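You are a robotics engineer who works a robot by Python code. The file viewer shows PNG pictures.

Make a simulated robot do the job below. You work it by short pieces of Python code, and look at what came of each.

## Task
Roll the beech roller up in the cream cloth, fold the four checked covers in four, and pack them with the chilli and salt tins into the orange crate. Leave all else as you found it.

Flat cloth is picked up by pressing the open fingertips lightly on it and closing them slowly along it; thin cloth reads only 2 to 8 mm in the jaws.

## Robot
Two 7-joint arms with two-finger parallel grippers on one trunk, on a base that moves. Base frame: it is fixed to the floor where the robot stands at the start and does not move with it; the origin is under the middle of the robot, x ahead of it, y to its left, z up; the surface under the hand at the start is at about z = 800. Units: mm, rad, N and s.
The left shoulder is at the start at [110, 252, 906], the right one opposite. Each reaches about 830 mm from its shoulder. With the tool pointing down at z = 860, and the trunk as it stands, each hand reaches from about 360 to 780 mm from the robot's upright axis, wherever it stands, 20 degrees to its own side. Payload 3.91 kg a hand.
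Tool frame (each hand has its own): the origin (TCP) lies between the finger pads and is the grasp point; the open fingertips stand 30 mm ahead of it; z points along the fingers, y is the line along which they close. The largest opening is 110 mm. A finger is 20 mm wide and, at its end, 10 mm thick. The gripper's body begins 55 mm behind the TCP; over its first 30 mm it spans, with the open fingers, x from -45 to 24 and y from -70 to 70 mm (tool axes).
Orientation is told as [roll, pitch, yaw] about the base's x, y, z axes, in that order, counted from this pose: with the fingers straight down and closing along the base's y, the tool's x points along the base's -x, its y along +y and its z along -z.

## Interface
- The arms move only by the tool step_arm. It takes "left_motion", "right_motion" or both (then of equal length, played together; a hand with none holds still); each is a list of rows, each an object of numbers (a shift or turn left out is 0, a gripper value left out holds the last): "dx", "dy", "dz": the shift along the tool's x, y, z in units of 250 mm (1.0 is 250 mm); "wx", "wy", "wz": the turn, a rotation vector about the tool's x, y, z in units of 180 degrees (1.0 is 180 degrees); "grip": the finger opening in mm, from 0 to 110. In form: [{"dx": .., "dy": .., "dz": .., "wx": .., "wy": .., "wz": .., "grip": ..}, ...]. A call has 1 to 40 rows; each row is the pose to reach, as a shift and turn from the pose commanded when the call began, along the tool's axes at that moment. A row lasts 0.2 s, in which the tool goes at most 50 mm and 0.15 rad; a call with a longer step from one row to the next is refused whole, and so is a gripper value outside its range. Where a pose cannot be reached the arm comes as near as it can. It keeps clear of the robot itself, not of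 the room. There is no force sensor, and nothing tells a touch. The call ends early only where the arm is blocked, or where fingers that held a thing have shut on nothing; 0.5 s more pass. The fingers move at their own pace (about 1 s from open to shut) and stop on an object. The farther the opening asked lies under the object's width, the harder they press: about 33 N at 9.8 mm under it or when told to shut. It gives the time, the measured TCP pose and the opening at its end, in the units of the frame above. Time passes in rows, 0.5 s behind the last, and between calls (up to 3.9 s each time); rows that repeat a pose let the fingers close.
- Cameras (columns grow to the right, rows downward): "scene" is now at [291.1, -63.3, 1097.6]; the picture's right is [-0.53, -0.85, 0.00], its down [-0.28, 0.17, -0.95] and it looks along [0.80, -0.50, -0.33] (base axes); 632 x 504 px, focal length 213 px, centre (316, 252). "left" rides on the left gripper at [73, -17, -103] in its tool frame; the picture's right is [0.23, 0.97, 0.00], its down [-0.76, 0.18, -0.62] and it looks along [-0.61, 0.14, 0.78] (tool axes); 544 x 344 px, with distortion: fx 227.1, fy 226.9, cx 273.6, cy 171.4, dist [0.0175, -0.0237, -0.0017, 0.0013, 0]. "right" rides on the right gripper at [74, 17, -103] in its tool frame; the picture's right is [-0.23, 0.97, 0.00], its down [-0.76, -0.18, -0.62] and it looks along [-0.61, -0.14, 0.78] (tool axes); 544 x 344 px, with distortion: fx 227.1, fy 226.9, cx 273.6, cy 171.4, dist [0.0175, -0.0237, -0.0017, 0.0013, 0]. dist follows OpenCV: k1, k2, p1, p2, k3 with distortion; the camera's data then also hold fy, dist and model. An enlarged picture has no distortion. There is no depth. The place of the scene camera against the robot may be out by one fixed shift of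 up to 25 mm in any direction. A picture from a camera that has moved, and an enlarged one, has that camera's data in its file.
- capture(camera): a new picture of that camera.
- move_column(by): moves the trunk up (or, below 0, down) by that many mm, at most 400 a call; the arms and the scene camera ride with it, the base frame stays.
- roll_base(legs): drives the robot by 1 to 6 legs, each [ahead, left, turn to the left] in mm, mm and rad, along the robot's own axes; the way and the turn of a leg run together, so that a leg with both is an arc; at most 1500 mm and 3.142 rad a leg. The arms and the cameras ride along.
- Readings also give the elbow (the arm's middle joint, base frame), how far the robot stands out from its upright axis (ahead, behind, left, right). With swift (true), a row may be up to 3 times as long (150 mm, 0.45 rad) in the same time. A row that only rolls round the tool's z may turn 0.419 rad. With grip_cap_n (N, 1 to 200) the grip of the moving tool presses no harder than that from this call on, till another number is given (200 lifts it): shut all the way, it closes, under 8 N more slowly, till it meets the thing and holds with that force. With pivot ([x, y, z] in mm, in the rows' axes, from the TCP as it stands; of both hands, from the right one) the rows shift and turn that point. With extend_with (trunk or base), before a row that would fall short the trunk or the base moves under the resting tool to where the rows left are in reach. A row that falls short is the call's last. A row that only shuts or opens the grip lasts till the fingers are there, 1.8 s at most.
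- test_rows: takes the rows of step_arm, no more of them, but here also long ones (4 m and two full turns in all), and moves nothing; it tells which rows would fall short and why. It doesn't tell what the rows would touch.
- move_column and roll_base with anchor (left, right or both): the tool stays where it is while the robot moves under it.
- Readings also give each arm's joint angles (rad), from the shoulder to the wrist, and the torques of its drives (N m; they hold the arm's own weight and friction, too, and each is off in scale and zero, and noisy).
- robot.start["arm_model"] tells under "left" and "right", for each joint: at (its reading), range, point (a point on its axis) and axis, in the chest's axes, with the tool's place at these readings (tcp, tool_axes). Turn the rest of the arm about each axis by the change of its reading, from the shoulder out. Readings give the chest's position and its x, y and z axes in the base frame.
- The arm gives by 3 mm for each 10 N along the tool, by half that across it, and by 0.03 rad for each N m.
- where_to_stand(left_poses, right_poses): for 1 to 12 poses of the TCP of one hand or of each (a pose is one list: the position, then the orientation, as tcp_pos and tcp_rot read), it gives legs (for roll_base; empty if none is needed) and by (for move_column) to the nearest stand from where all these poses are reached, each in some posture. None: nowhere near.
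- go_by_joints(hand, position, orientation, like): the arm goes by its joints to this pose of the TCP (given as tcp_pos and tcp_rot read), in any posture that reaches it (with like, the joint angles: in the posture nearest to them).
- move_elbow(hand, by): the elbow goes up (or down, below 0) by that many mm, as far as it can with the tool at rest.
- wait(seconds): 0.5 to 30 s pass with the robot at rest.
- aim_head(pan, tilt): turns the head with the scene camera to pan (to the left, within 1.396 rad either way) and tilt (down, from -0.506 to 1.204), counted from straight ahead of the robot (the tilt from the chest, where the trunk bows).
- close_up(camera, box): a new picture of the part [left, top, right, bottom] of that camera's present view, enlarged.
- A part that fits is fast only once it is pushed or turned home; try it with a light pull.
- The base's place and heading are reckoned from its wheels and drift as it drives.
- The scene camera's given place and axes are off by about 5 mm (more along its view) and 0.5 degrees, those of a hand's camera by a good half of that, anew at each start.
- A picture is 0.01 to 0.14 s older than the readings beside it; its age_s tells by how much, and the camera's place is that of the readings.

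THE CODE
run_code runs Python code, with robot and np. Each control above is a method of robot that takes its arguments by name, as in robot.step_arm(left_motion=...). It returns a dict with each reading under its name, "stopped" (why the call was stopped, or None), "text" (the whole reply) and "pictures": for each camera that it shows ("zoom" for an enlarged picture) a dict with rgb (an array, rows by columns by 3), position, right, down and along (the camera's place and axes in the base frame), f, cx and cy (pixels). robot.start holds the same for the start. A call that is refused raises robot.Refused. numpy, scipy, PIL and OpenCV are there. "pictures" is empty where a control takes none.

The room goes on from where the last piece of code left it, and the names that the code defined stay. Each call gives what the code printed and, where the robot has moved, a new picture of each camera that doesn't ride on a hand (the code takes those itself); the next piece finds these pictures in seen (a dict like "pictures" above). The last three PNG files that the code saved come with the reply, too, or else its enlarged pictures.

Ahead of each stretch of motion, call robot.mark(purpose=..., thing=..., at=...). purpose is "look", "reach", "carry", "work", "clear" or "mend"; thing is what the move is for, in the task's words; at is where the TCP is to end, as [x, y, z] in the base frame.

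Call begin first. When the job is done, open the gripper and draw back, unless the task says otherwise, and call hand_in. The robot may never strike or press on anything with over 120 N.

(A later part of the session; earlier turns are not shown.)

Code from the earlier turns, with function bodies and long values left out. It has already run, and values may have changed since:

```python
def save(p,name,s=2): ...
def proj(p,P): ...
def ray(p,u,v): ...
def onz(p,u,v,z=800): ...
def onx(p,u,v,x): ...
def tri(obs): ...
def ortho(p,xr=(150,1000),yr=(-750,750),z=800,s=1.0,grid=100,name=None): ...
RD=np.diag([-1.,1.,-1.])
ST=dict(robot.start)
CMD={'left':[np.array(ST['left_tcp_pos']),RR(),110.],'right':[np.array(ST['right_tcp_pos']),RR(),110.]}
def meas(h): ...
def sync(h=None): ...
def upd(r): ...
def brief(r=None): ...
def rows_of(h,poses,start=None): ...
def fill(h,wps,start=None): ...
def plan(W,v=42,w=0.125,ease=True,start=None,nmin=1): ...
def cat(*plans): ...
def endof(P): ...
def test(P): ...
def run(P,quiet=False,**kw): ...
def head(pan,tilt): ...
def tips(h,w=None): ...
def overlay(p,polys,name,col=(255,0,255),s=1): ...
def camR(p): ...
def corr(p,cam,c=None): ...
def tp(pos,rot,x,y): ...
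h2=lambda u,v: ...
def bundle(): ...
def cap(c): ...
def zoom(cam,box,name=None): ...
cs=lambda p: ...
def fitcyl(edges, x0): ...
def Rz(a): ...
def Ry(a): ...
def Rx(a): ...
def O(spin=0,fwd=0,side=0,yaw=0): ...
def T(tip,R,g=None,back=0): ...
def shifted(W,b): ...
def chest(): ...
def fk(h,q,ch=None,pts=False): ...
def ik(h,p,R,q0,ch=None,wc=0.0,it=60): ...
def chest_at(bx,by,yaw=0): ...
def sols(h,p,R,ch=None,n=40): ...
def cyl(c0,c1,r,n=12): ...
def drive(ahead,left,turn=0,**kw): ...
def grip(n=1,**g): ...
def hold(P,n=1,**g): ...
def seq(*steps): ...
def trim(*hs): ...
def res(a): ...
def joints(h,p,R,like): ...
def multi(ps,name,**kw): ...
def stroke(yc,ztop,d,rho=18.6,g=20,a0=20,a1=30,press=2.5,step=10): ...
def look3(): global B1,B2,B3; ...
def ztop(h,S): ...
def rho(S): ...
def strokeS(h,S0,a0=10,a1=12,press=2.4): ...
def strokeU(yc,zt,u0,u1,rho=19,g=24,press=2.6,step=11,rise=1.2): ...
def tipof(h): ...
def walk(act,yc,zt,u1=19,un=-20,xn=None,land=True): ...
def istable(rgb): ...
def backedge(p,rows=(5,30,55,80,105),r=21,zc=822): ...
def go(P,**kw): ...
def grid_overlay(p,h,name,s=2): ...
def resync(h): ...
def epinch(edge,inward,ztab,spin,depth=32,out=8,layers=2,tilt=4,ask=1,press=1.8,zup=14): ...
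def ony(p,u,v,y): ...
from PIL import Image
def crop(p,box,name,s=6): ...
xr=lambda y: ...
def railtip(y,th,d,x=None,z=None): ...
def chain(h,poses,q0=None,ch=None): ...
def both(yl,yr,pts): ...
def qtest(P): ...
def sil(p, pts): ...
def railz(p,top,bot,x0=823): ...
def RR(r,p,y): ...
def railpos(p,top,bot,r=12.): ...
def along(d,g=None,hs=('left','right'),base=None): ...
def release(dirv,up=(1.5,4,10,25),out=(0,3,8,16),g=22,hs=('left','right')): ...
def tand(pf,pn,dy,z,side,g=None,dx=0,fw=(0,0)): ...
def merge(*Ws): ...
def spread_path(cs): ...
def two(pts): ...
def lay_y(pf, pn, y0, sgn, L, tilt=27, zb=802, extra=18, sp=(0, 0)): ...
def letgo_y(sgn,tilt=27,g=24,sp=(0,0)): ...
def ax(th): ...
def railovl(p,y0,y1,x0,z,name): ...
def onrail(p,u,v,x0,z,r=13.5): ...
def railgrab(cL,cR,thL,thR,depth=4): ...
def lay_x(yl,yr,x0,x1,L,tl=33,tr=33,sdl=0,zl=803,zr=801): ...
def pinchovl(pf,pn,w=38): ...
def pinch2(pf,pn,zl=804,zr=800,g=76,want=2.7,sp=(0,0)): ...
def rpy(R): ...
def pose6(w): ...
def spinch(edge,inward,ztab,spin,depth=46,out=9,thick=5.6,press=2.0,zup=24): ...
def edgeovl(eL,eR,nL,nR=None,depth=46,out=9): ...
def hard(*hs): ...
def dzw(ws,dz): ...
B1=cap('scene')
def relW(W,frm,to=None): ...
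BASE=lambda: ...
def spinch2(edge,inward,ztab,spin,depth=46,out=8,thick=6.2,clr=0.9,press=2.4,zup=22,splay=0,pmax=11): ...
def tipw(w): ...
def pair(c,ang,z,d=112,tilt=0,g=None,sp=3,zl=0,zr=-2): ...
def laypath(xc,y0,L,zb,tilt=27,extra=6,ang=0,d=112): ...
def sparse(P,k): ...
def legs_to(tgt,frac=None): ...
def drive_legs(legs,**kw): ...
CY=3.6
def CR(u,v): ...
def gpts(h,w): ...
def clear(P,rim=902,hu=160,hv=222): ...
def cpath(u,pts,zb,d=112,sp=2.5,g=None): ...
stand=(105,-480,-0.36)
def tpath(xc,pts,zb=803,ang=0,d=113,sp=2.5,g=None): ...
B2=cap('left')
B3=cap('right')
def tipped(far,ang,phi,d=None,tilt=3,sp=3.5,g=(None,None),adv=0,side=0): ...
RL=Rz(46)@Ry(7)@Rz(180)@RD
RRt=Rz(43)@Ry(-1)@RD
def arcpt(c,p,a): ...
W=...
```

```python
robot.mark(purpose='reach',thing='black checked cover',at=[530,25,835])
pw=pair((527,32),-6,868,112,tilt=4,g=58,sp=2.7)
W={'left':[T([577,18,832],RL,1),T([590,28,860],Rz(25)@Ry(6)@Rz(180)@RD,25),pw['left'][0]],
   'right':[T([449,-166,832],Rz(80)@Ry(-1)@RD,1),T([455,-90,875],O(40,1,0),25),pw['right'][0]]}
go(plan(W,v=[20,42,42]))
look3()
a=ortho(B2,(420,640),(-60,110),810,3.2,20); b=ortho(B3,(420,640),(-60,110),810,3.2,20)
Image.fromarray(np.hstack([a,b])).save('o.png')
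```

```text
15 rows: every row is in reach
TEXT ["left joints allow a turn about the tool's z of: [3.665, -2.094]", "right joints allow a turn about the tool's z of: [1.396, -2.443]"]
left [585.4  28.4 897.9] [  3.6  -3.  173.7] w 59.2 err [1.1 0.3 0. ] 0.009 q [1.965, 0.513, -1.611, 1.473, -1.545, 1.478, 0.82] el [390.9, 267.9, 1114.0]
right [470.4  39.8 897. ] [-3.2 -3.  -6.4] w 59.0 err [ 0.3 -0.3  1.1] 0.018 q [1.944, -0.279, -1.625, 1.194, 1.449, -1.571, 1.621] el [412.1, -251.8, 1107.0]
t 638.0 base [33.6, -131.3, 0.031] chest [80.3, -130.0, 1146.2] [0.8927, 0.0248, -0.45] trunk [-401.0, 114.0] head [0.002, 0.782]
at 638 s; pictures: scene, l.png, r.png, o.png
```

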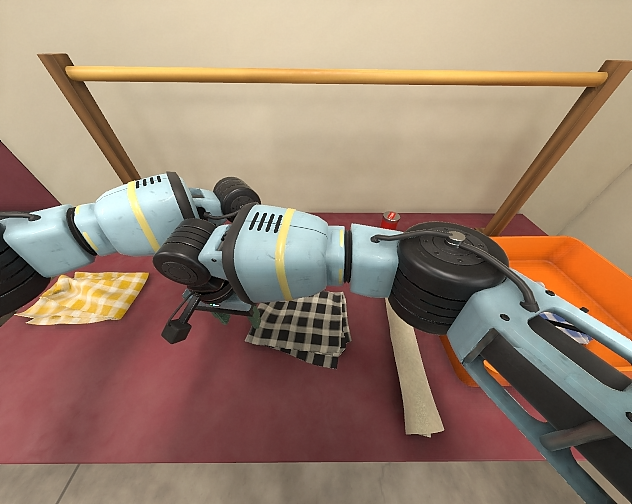

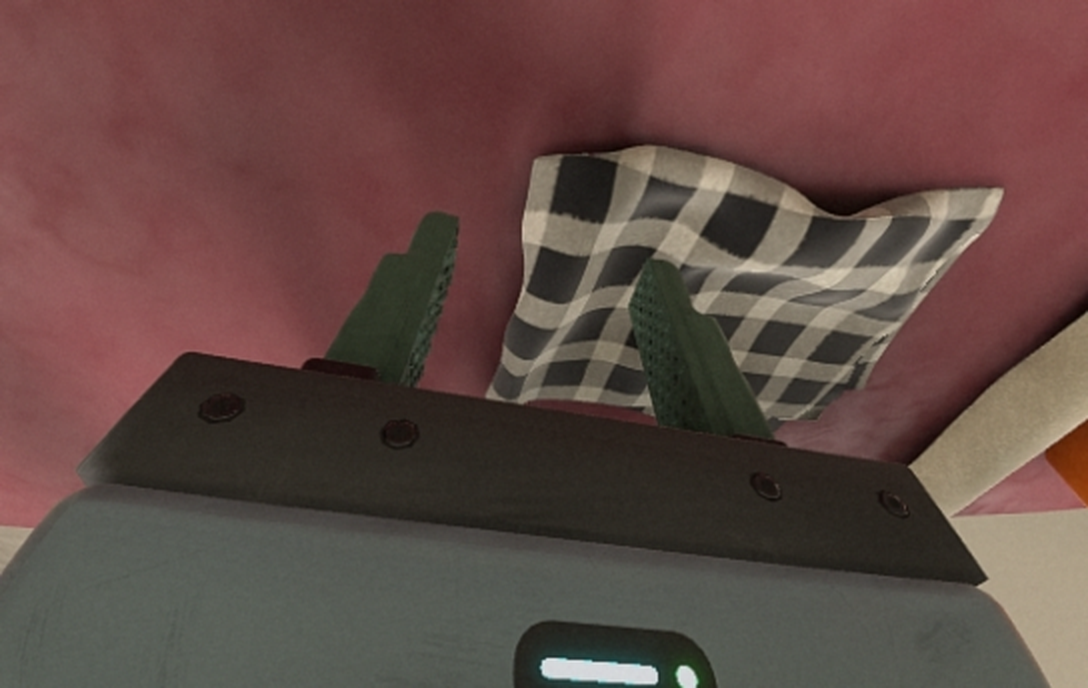

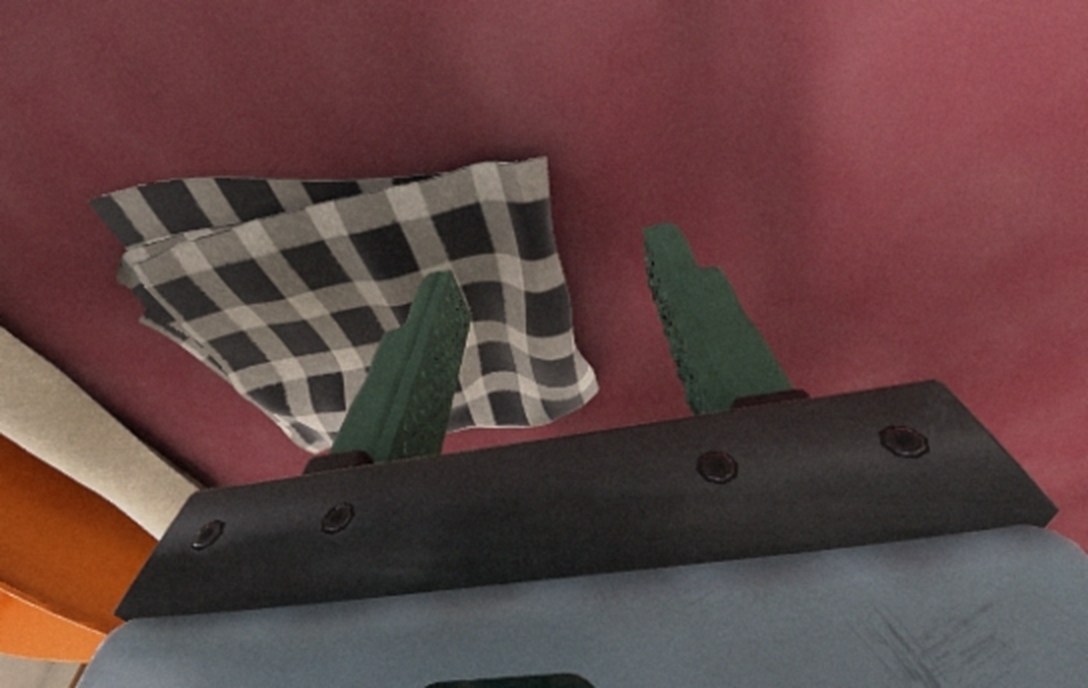

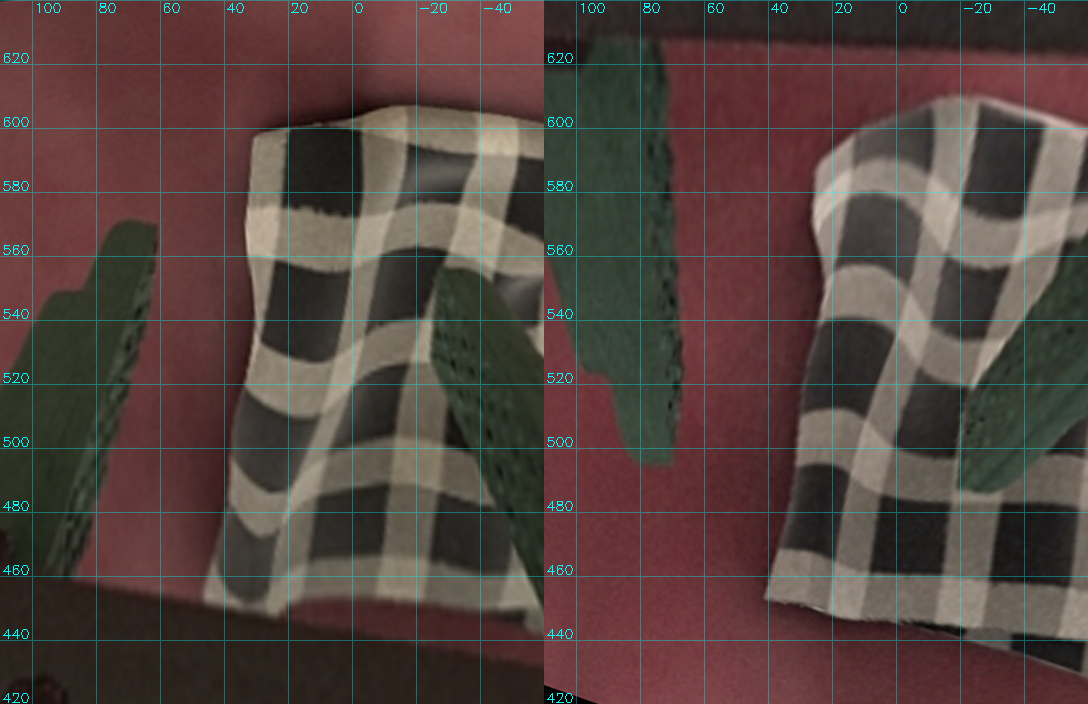

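```python
trim()
a_=-4; nb=(np.cos(np.radians(a_-90)),np.sin(np.radians(a_-90)))
apL,clL=spinch2((582,32),nb,803.5,180+a_,depth=51,out=8,clr=0.7,splay=-2.7)
apR,clR=spinch2((469.5,39),nb,801.0,a_,depth=51,out=8,clr=0.7,splay=2.7)
P=plan({'left':apL,'right':apR},v=[30,12,4])
print((apL[-1][1][:,2]*100).round(),(apR[-1][1][:,2]*100).round(),qtest(cat(P,{'left':clL,'right':clR})))
go(P); look3()
```

```text
[  -5.   -8. -100.] [   4.   -8. -100.] every row is in reach
6 rows: every row is in reach
TEXT ["left joints allow a turn about the tool's z of: [3.84, -2.094]", "right joints allow a turn about the tool's z of: [1.396, -4.538]"]
left [581.2  12.9 837.4] [  3.8  -2.8 175.5] w 59.2 err [-0.9  0.   2.3] 0.017 q [1.868, 0.468, -1.646, 1.433, -1.62, 1.381, 0.864] el [393.1, 254.1, 1082.0]
right [467.5  20.8 834.7] [-4.  -3.2 -4.4] w 58.8 err [0.7 0.7 2.1] 0.018 q [1.841, -0.236, -1.702, 1.229, 1.363, -1.499, 1.6] el [412.2, -265.8, 1072.0]
t 639.5 base [33.6, -131.3, 0.031] chest [79.4, -130.2, 1146.2] [0.8931, 0.0249, -0.4493] trunk [-401.0, 114.0] head [0.002, 0.782]
at 640 s; pictures: scene, l.png, r.png
```

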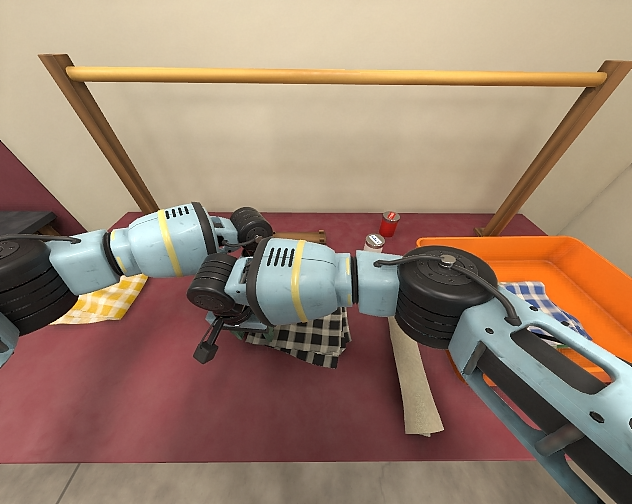

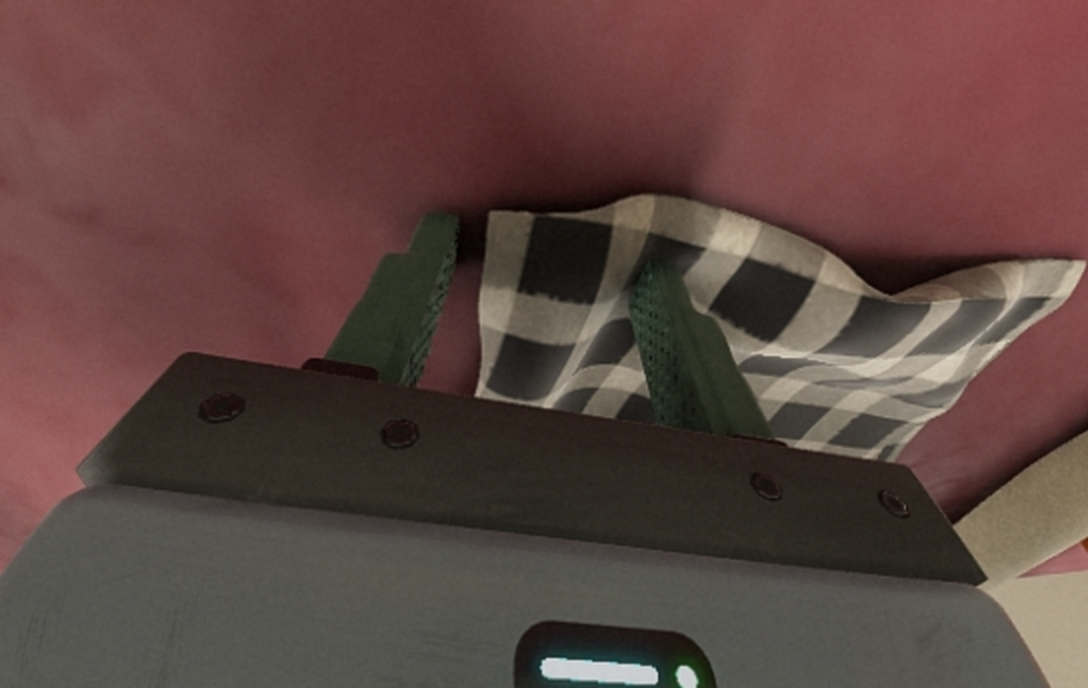

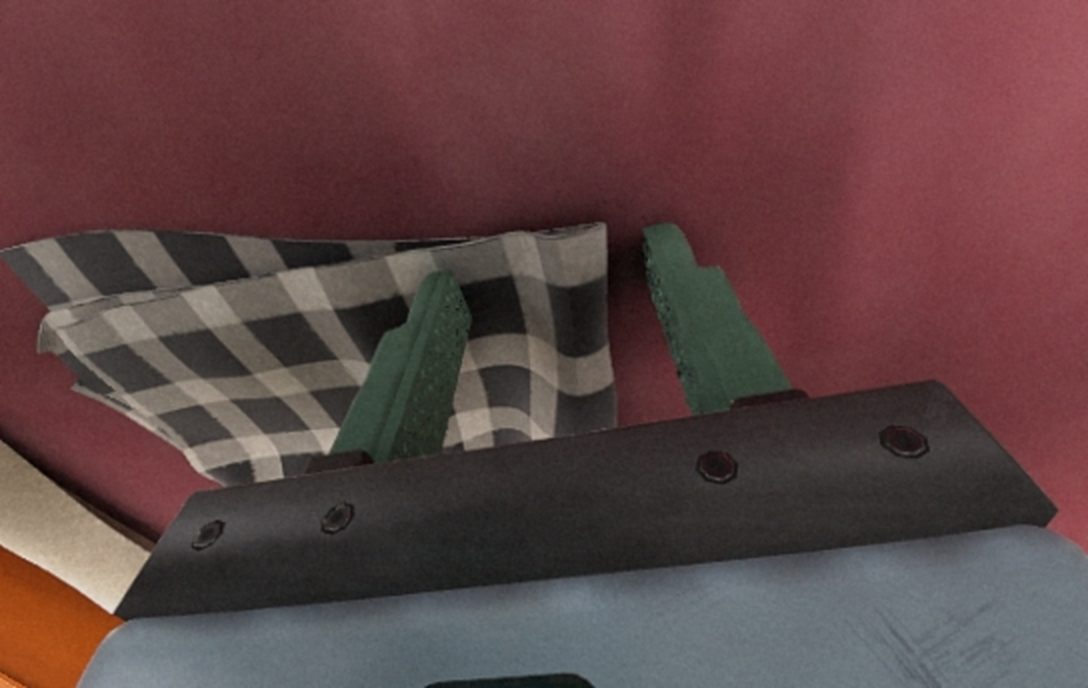

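```python
run({'left':dzw(clL,0.0),'right':dzw(clR,-0.3)})
wl,wr=ST['left_gripper_width'],ST['right_gripper_width']
cb=(tipw(CMD['left'])+tipw(CMD['right']))[:2]/2; dv=tipw(CMD['left'])-tipw(CMD['right']); dK=np.linalg.norm(dv[:2]); aK=np.degrees(np.arctan2(dv[1],dv[0])); print(dK,aK)
if min(wl,wr)>3.4:
    robot.mark(purpose='carry',thing='black checked cover',at=[*CR(-25,90),875])
    go(plan(pair(cb+[-1,-12],aK,872,dK,tilt=7,sp=2.7),v=22))
look3()
Z1=zoom('left',[200,20,460,200],'z1.png'); Z2=zoom('right',[100,20,370,200],'z2.png')
```

```text
TEXT ["left joints allow a turn about the tool's z of: [3.84, -2.094]", "right joints allow a turn about the tool's z of: [1.396, -4.538]"]
left [579.2  -8.4 838.3] [ 10.7  -2.9 175.3] w 11.4 err [-1.3  0.9  0.2] 0.008 q [1.831, 0.471, -1.595, 1.435, -1.574, 1.321, 0.841] el [391.1, 255.1, 1072.9]
right [465.7  -1.1 836.1] [-10.2  -3.5  -3.9] w 8.2 err [0.5 1.  0.8] 0.021 q [1.855, -0.23, -1.721, 1.241, 1.381, -1.592, 1.602] el [413.1, -268.0, 1074.8]
t 642.1 base [33.6, -131.3, 0.031] chest [79.9, -129.9, 1146.0] [0.8928, 0.0248, -0.4498] trunk [-401.0, 114.0] head [0.002, 0.782]
112.71756739745584 -3.5604805349168807
4 rows: every row is in reach
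TEXT ["left joints allow a turn about the tool's z of: [3.84, -2.094]", "right joints allow a turn about the tool's z of: [1.396, -4.538]"]
left [578.6 -23.4 901.2] [  6.8  -3.  176. ] w 10.8 err [-0.8 -0.1 -0.5] 0.007 q [1.943, 0.429, -1.571, 1.464, -1.539, 1.457, 0.935] el [401.9, 242.1, 1107.1]
right [464.6 -16.4 899.5] [-6.3 -3.3 -3.7] w 5.4 err [ 0.6 -0.2 -0.2] 0.018 q [1.953, -0.124, -1.625, 1.426, 1.445, -1.63, 1.648] el [428.0, -302.1, 1107.9]
t 643.4 base [33.6, -131.2, 0.031] chest [80.6, -130.0, 1146.1] [0.8925, 0.0248, -0.4503] trunk [-401.0, 114.0] head [0.002, 0.782]
at 643 s; pictures: scene, r.png, z1.png, z2.png
```

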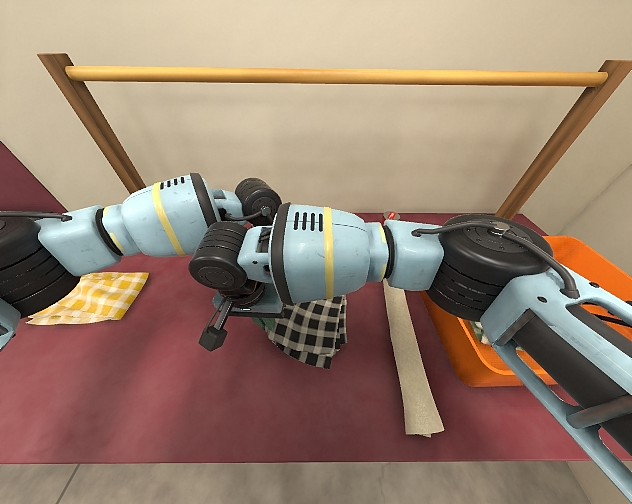

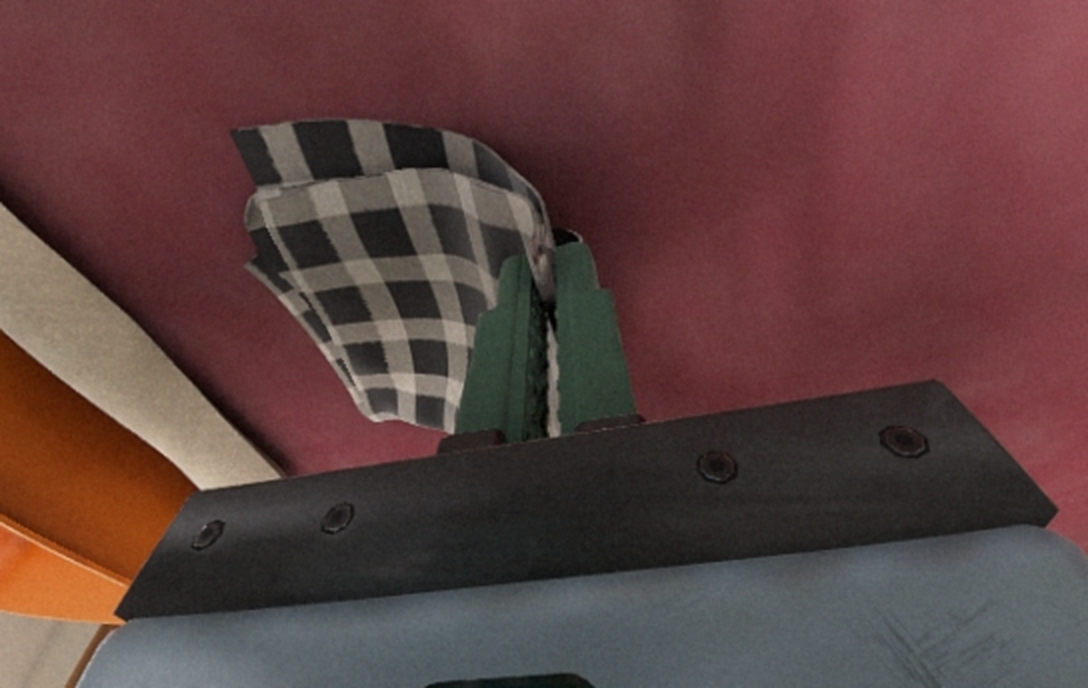

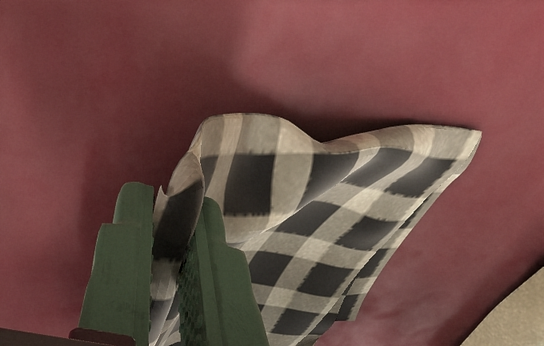

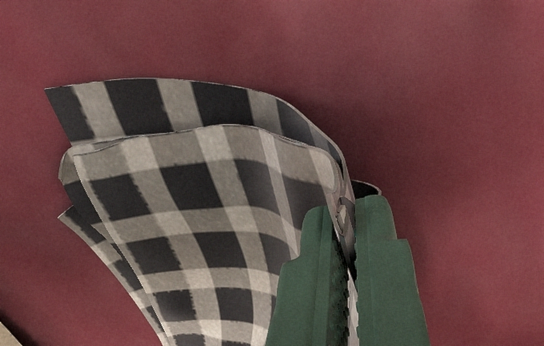

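```python
Wrel=relW(pair(CR(-25,-50),CY,1135,dK,tilt=6,sp=2.6),stand)
W1=merge(pair((520,-58),-2,950,dK,tilt=6,sp=2.7),pair((520,-112),6,1040,dK,tilt=5,sp=2.7),Wrel)
go(plan(W1,v=34,w=0.11),quiet=True)
look3()
print(ST['left_gripper_width'],ST['right_gripper_width'])
Z1=zoom('scene',[290,170,420,345],'z1.png'); Z2=zoom('right',[215,0,335,160],'z2.png')
```

```text
10 rows: every row is in reach
10.4 5.6
at 648 s; pictures: scene, r.png, z1.png, z2.png
```

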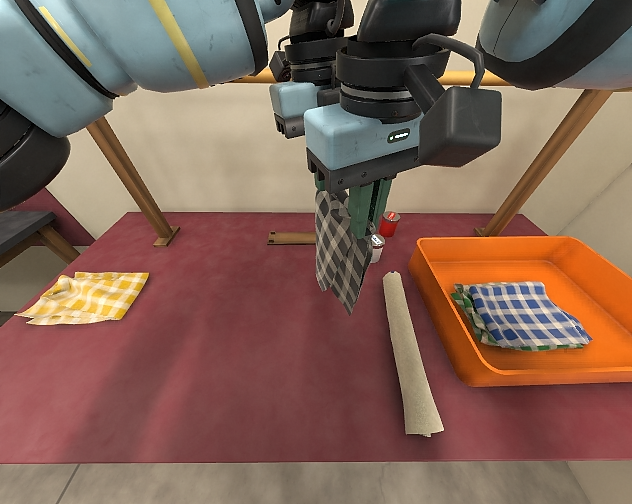

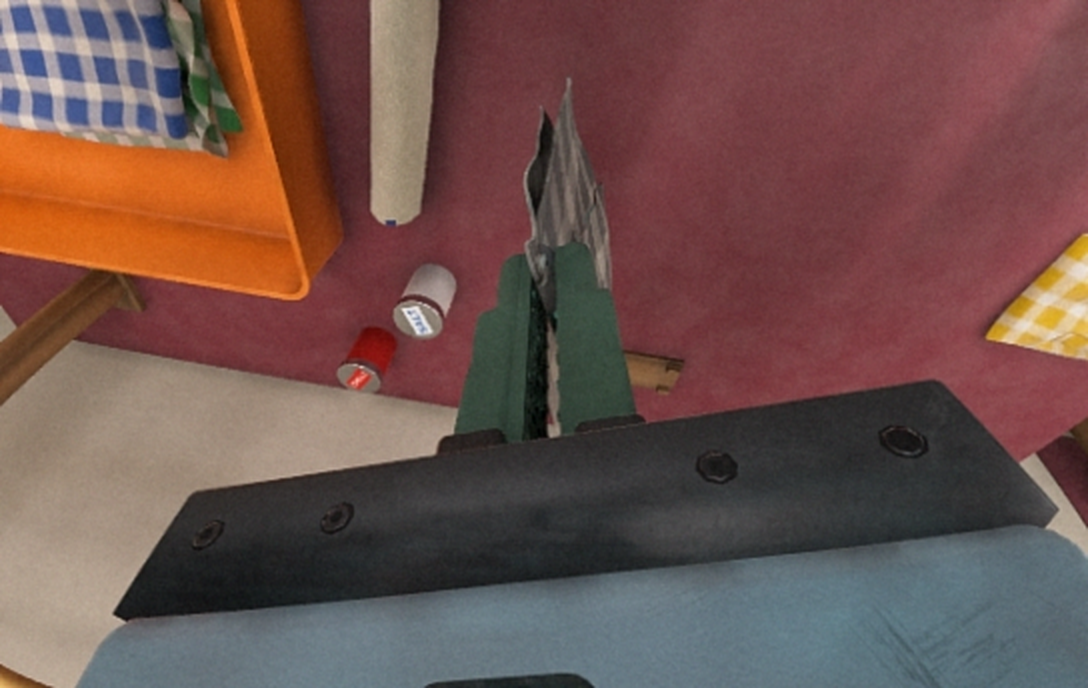

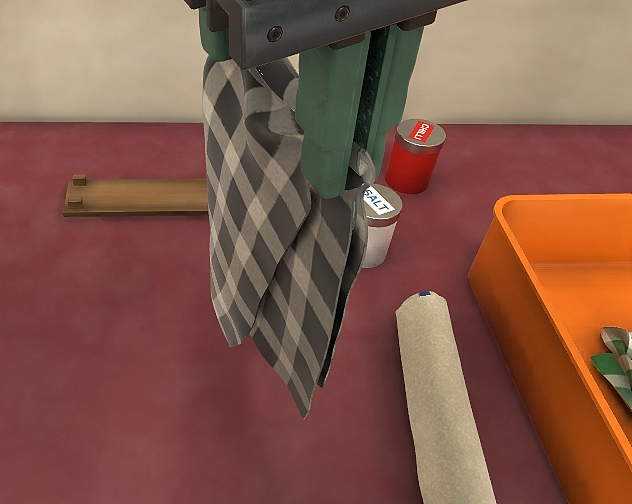

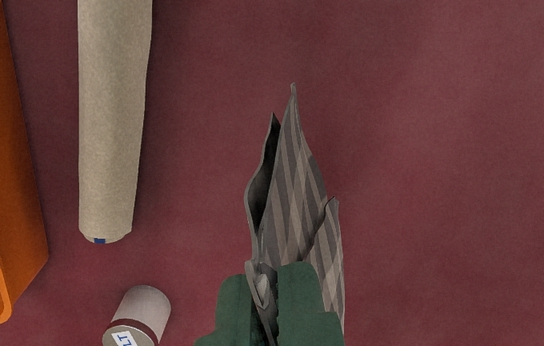

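```python
for nm,s_,r_ in (('L1',(237,346),(335,197)),('L2',(305,418),(292,83)),('L4',(323,386),(274,113))):
    print(nm,tri([(Z1,*s_),(Z2,*r_)]),[ (onz(Z1,*s_,z).round(),onz(Z2,*r_,z).round()) for z in (935,960)])
print(tipof('right'),tipof('left'))
Z3=zoom('scene',[325,195,375,260],'z3.png')
Z4=zoom('left',[215,0,335,160],'z4.png')
```

```text
L1 (array([ 506.3, -135.9,  946.3]), [0.4, 0.4]) [(array([ 514., -137.,  935.]), array([ 511., -134.,  935.])), (array([ 496., -136.,  960.]), array([ 501., -138.,  960.]))]
L2 (array([ 448.8, -177.4,  954.5]), [0.3, 0.3]) [(array([ 460., -180.,  935.]), array([ 453., -177.,  935.])), (array([ 446., -176.,  960.]), array([ 447., -178.,  960.]))]
L4 (array([ 457.8, -184.6,  977.7]), [1.1, 1.1]) [(array([ 484., -194.,  935.]), array([ 471., -184.,  935.])), (array([ 468., -189.,  960.]), array([ 464., -184.,  960.]))]
[ 467.4 -170.9 1133. ] [ 568.7 -121.5 1135. ]
at 648 s; pictures: z3.png, z4.png
```

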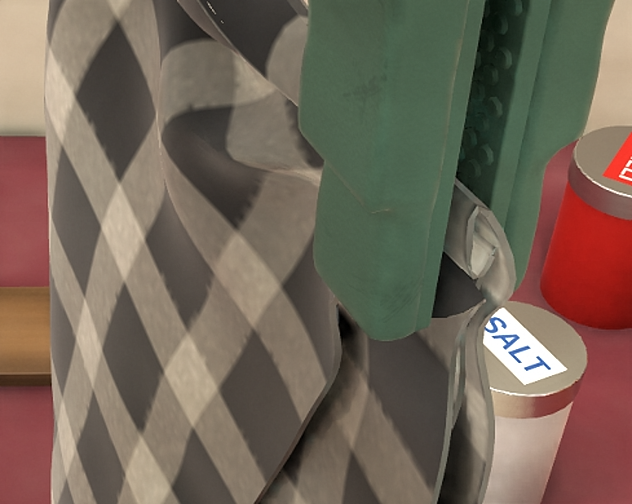

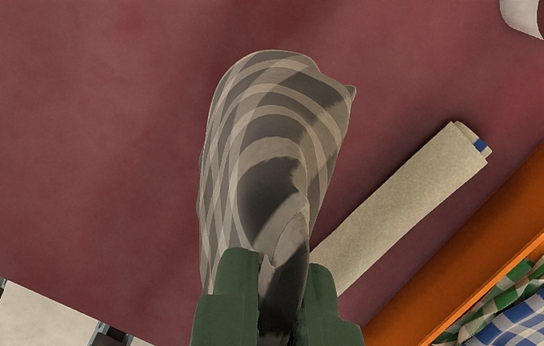

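```python
ptsK=[(70,285,-6),(122,232,-13),(114,200,-17),(78,168,-19),(20,115,-20),(-38,58,-20),(-62,35,-20)]
Wk=cpath(-18,ptsK,806,d=dK,sp=2.6)
Wg=cpath(-18,[(-64,34,-20),(-70,34,-20),(-79,36,-19),(-90,39,-17),(-100,44,-14),(-106,58,-11),(-106,88,-7)],806,d=dK,sp=2.6,g=28)
for st in (stand,(100,-490,-0.42),(105,-500,-0.36)):
    Pt=plan(relW(merge(Wk,Wg),st)); print(st,qtest(Pt)[:220])
print(clear(merge(Wk,Wg)))
```

```text
(105, -480, -0.36) left hand would fall short: row 14 (row 14: the arm would meet the robot's body; short by 27.0 mm and 0.07 rad; another posture of the arm reaches the last pose; with extend_with the robot looks for a place from which th
(100, -490, -0.42) every row is in reach
(105, -500, -0.36) every row is in reach
Traceback (most recent call last):
  File "code272", line 6, in <module>
    print(clear(merge(Wk,Wg)))
          ~~~~~^^^^^^^^^^^^^^
  File "code221", line 14, in clear
    X=gpts(h,w); uv=(X[:,:2]-CC)@Rz(CY)[:2,:2]
  File "code221", line 7, in gpts
    pts+=[[x,sg*(g/2+t),z] for x in(-10,10) for sg in(-1,1) for t,z in((10,30),(14,5),(18,-30),(18,-55))]
                 ~^~
TypeError: unsupported operand type(s) for /: 'NoneType' and 'int'
at 648 s; pictures: scene
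```

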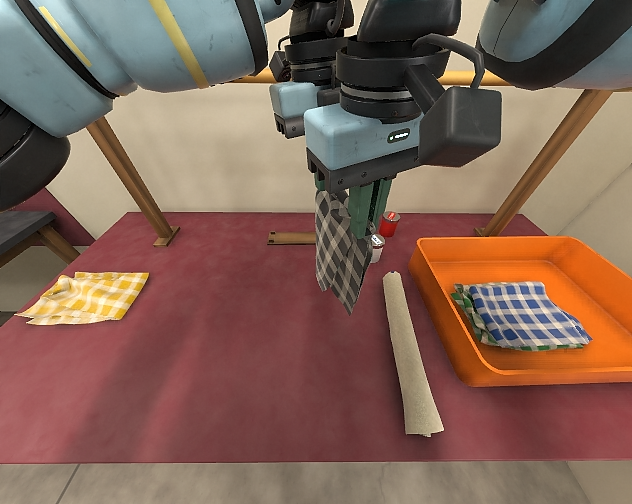

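```python
stand2=(100,-495,-0.42)
robot.mark(purpose='carry',thing='black checked cover',at=[*CR(-18,-62),869])
drive_legs(legs_to(stand2))
look3()
ims=[ortho(p,(350,800),(-930,-340),902,0.9,50) for p in (B1,B2,B3)]
ims2=[ortho(p,(350,800),(-930,-340),820,0.9,50) for p in (B1,B2,B3)]
Image.fromarray(np.vstack([np.hstack(ims),np.hstack(ims2)])).save('o.png')
Z1=zoom('scene',[200,250,380,395],'z1.png')
```

```text
left [ 594.7 -704.4 1164.8] [   5.6   -2.7 -179. ] w 10.4 err [-6.5 -0.2 -0. ] 0.007 q [2.381, 0.12, -1.419, 1.157, -1.271, 1.78, 1.532] el [553.0, -397.8, 1254.0]
right [ 476.3 -706.8 1160.8] [-5.8 -3.7  1.4] w 5.4 err [-9.4 -0.  -2. ] 0.019 q [2.501, 0.346, -1.464, 1.756, 1.948, -1.791, 1.037] el [297.9, -939.9, 1285.1]
t 651.3 base [109.8, -492.3, -0.401] chest [146.9, -511.4, 1146.5] [0.8235, -0.346, -0.4496] trunk [-401.0, 113.0] head [0.002, 0.782]
at 653 s; pictures: scene, r.png, o.png, z1.png
```

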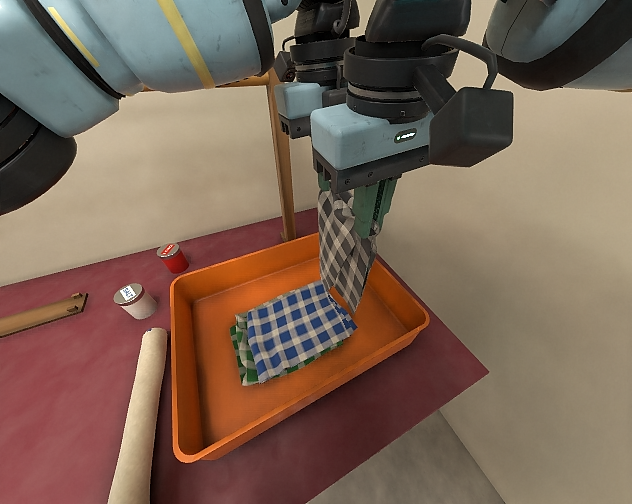

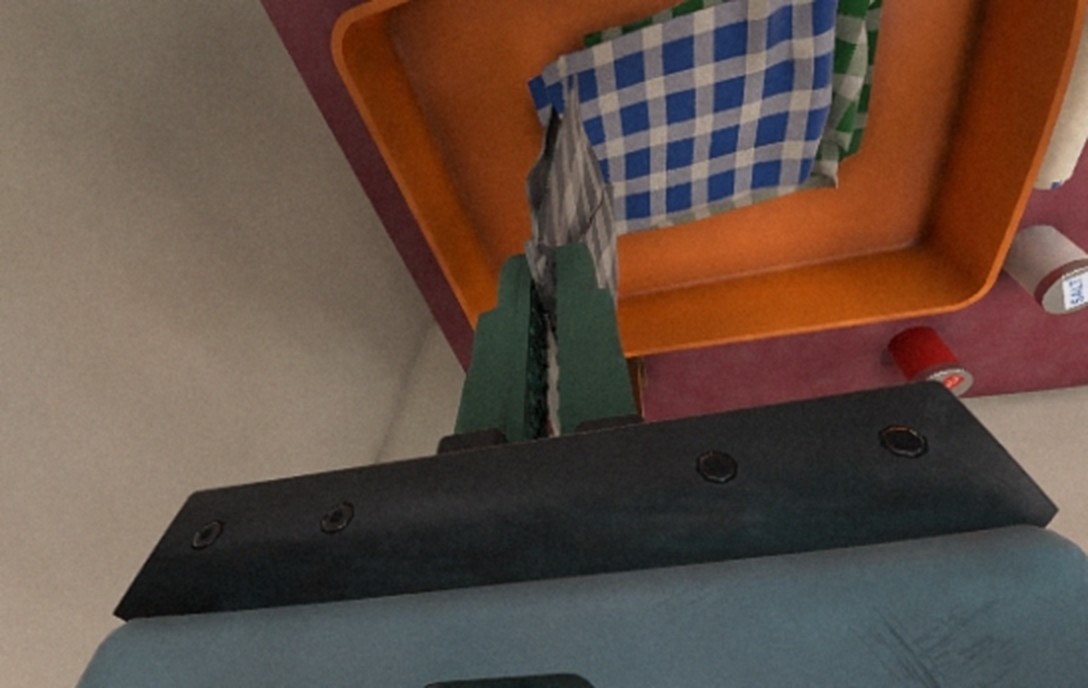

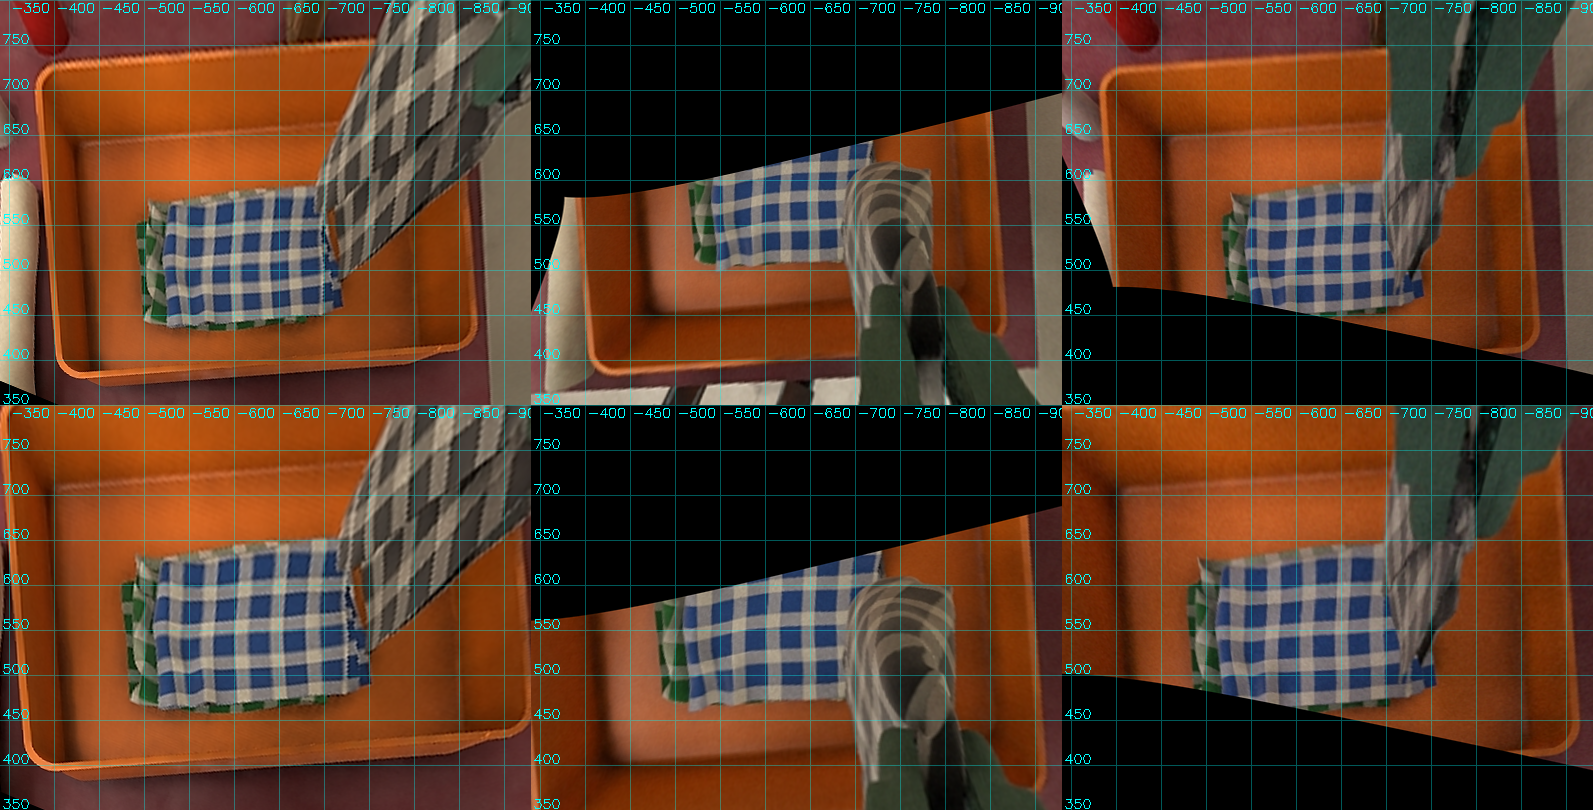

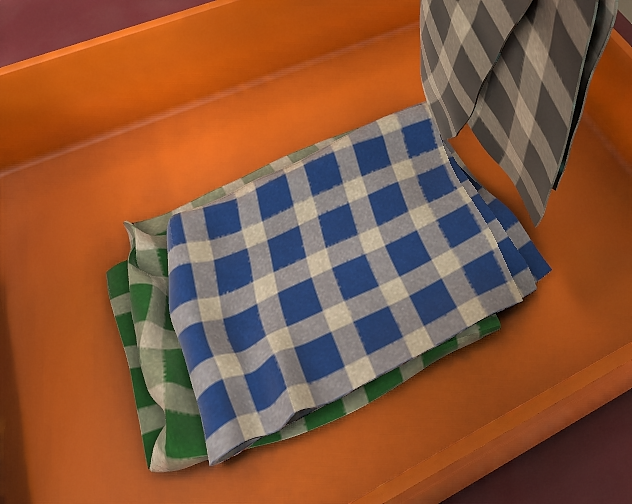

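```python
trim()
ptsK=[(50,295,-6),(100,240,-13),(94,214,-17),(58,186,-19),(0,133,-20),(-56,72,-20),(-80,38,-20)]
Pl=plan(cpath(-22,ptsK,806,d=dK+2,sp=2.6),v=[32,24,20,28,30,28,18])
Wg=cpath(-22,[(-82,37,-20),(-88,37,-20),(-97,38,-19),(-108,40,-17),(-118,45,-14),(-124,60,-11),(-124,92,-7)],806,d=dK+2,sp=2.6,g=30)
Pg={h:[(w[0],w[1],w[2]) for w in Wg[h]] for h in Wg}
print(clear(Pl),clear(Pg),qtest(cat(Pl,Pg)))
```

```text
{'left': 43.6, 'right': 43.0} {'left': 20.7, 'right': 19.5} every row is in reach
at 654 s; pictures: scene
```

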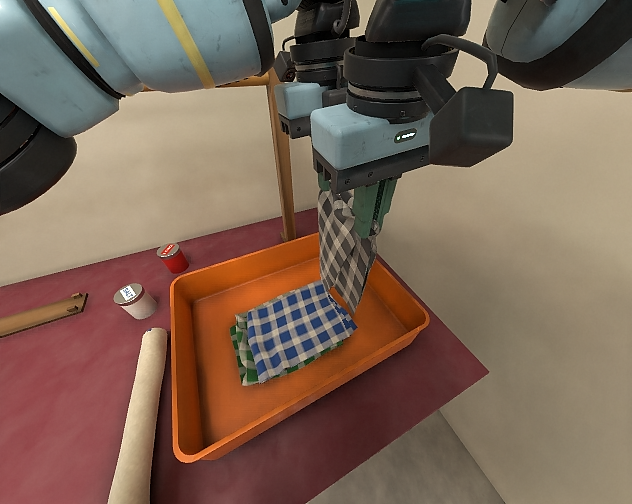

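```python
go(Pl)
look3()
```

```text
20 rows: every row is in reach
TEXT ["left joints allow a turn about the tool's z of: [4.363, -1.571]", "right joints allow a turn about the tool's z of: [2.269, -3.665]"]
left [ 609.8 -713.3  871.7] [ -20.1   -2.6 -175.5] w 10.0 err [-1.5  1.5 -0.5] 0.003 q [2.011, -0.192, -1.916, 0.757, -1.353, 1.674, 1.395] el [520.9, -494.9, 1120.2]
right [ 499.7 -721.2  870.4] [20.4 -3.6  2.6] w 5.4 err [5.6 0.9 0.2] 0.021 q [1.904, 0.564, -1.677, 1.834, 1.625, -1.129, 0.773] el [278.0, -1005.0, 1096.0]
t 658.3 base [109.8, -492.4, -0.401] chest [146.5, -511.6, 1147.1] [0.8239, -0.3462, -0.4486] trunk [-401.0, 113.0] head [0.002, 0.782]
at 658 s; pictures: scene, l.png, r.png
```

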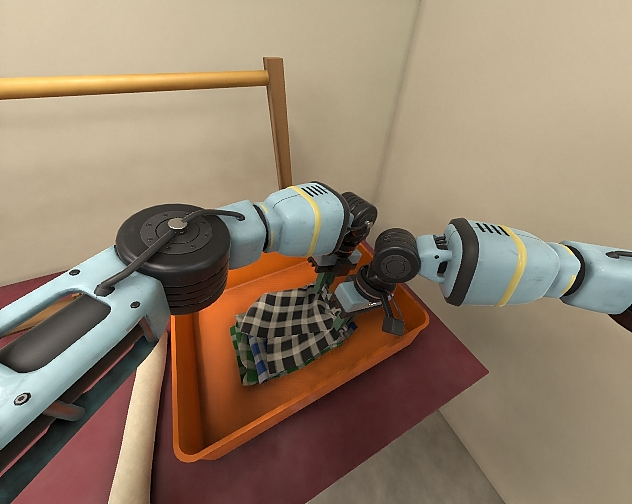

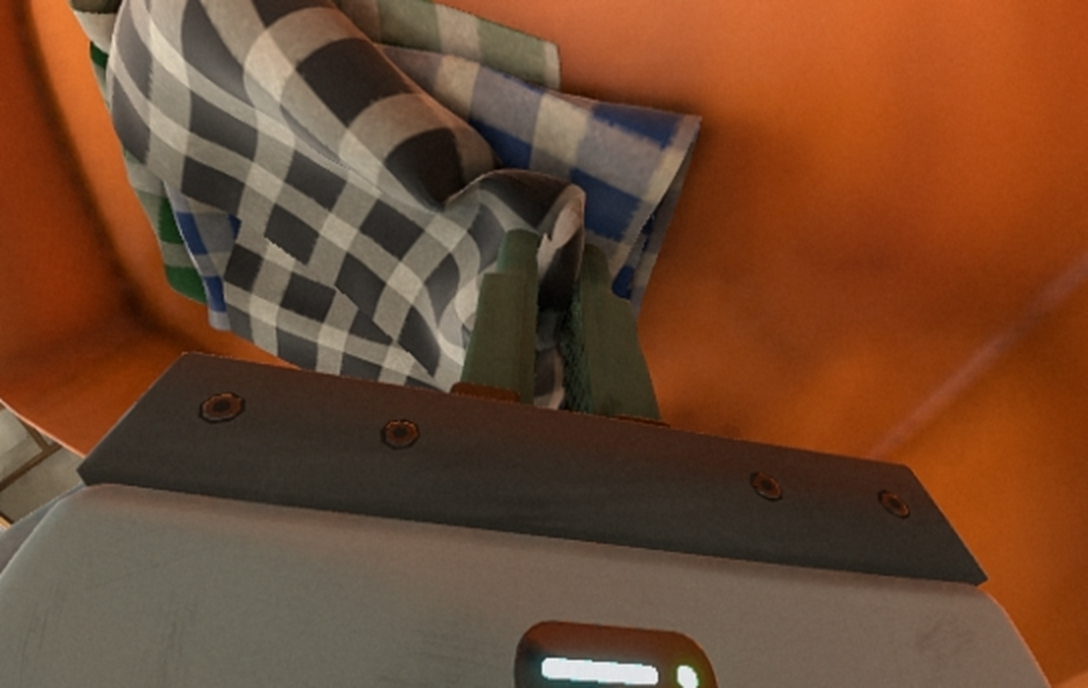

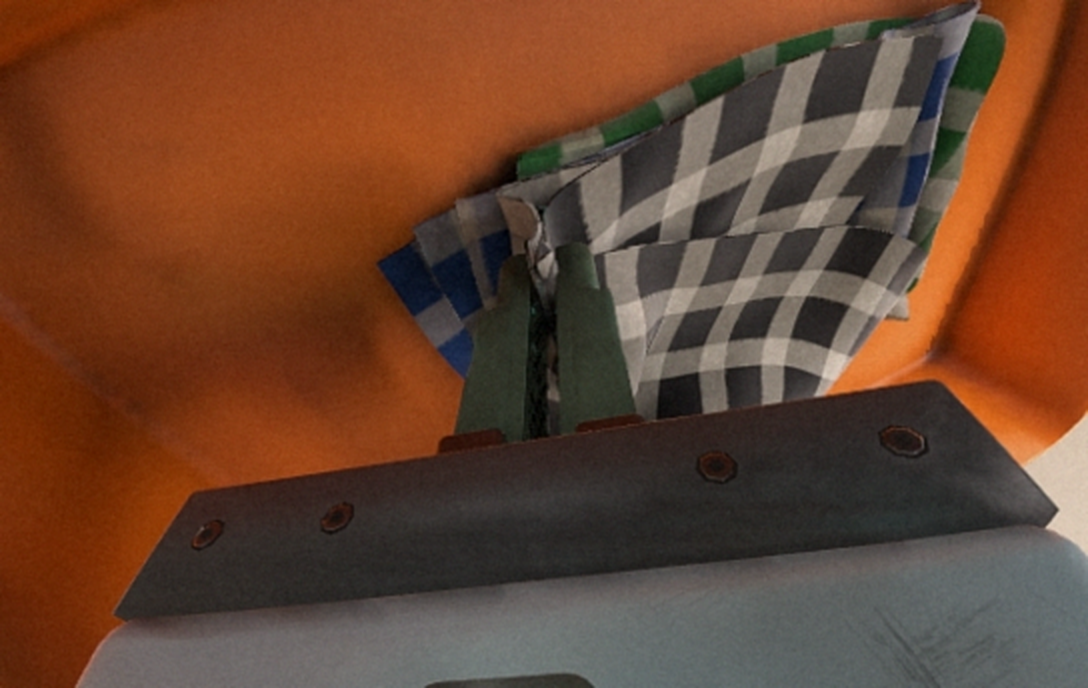

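```python
robot.mark(purpose='clear',thing='black checked cover',at=[*CR(-22,-124),930])
Pc=plan({'left':[T([*CR(50,-60),950],O(185,-2,3),30),T([*CR(70,150),955],O(190,-2,-6),20)],'right':[T([*CR(-80,-125),930],O(10,2,6),30),T([*CR(-70,-100),945],O(30,2,10),10)]},start=endof(Pg))
print(clear(Pc))
go(cat(Pg,Pc))
look3()
Z1=zoom('scene',[205,255,385,400],'z1.png')
a=ortho(Z1,(420,700),(-800,-450),832,2,20); b=ortho(B3,(420,700),(-800,-450),832,2,20)
Image.fromarray(np.hstack([a,b])).save('o.png')
```

```text
{'left': 71.9, 'right': 70.0}
16 rows: every row is in reach
TEXT ["left joints allow a turn about the tool's z of: [4.538, -1.396]", "right joints allow a turn about the tool's z of: [2.618, -3.316]"]
left [ 629.1 -468.6  986.3] [   5.2   -3.1 -170.1] w 21.2 err [-1.4  1.2  1.5] 0.007 q [2.199, 0.904, -1.662, 1.941, -1.412, 1.477, 1.604] el [563.8, -150.0, 1173.0]
right [ 507.9 -735.9  974.8] [ 7.6 -7.7 29.3] w 14.4 err [3.5 0.5 0.3] 0.017 q [2.11, 0.525, -1.59, 1.848, 1.705, -1.395, 0.398] el [290.1, -998.0, 1160.0]
t 662.6 base [109.8, -492.5, -0.401] chest [146.5, -511.5, 1147.0] [0.8239, -0.3462, -0.4487] trunk [-401.0, 113.0] head [0.002, 0.782]
at 663 s; pictures: scene, r.png, z1.png, o.png
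```

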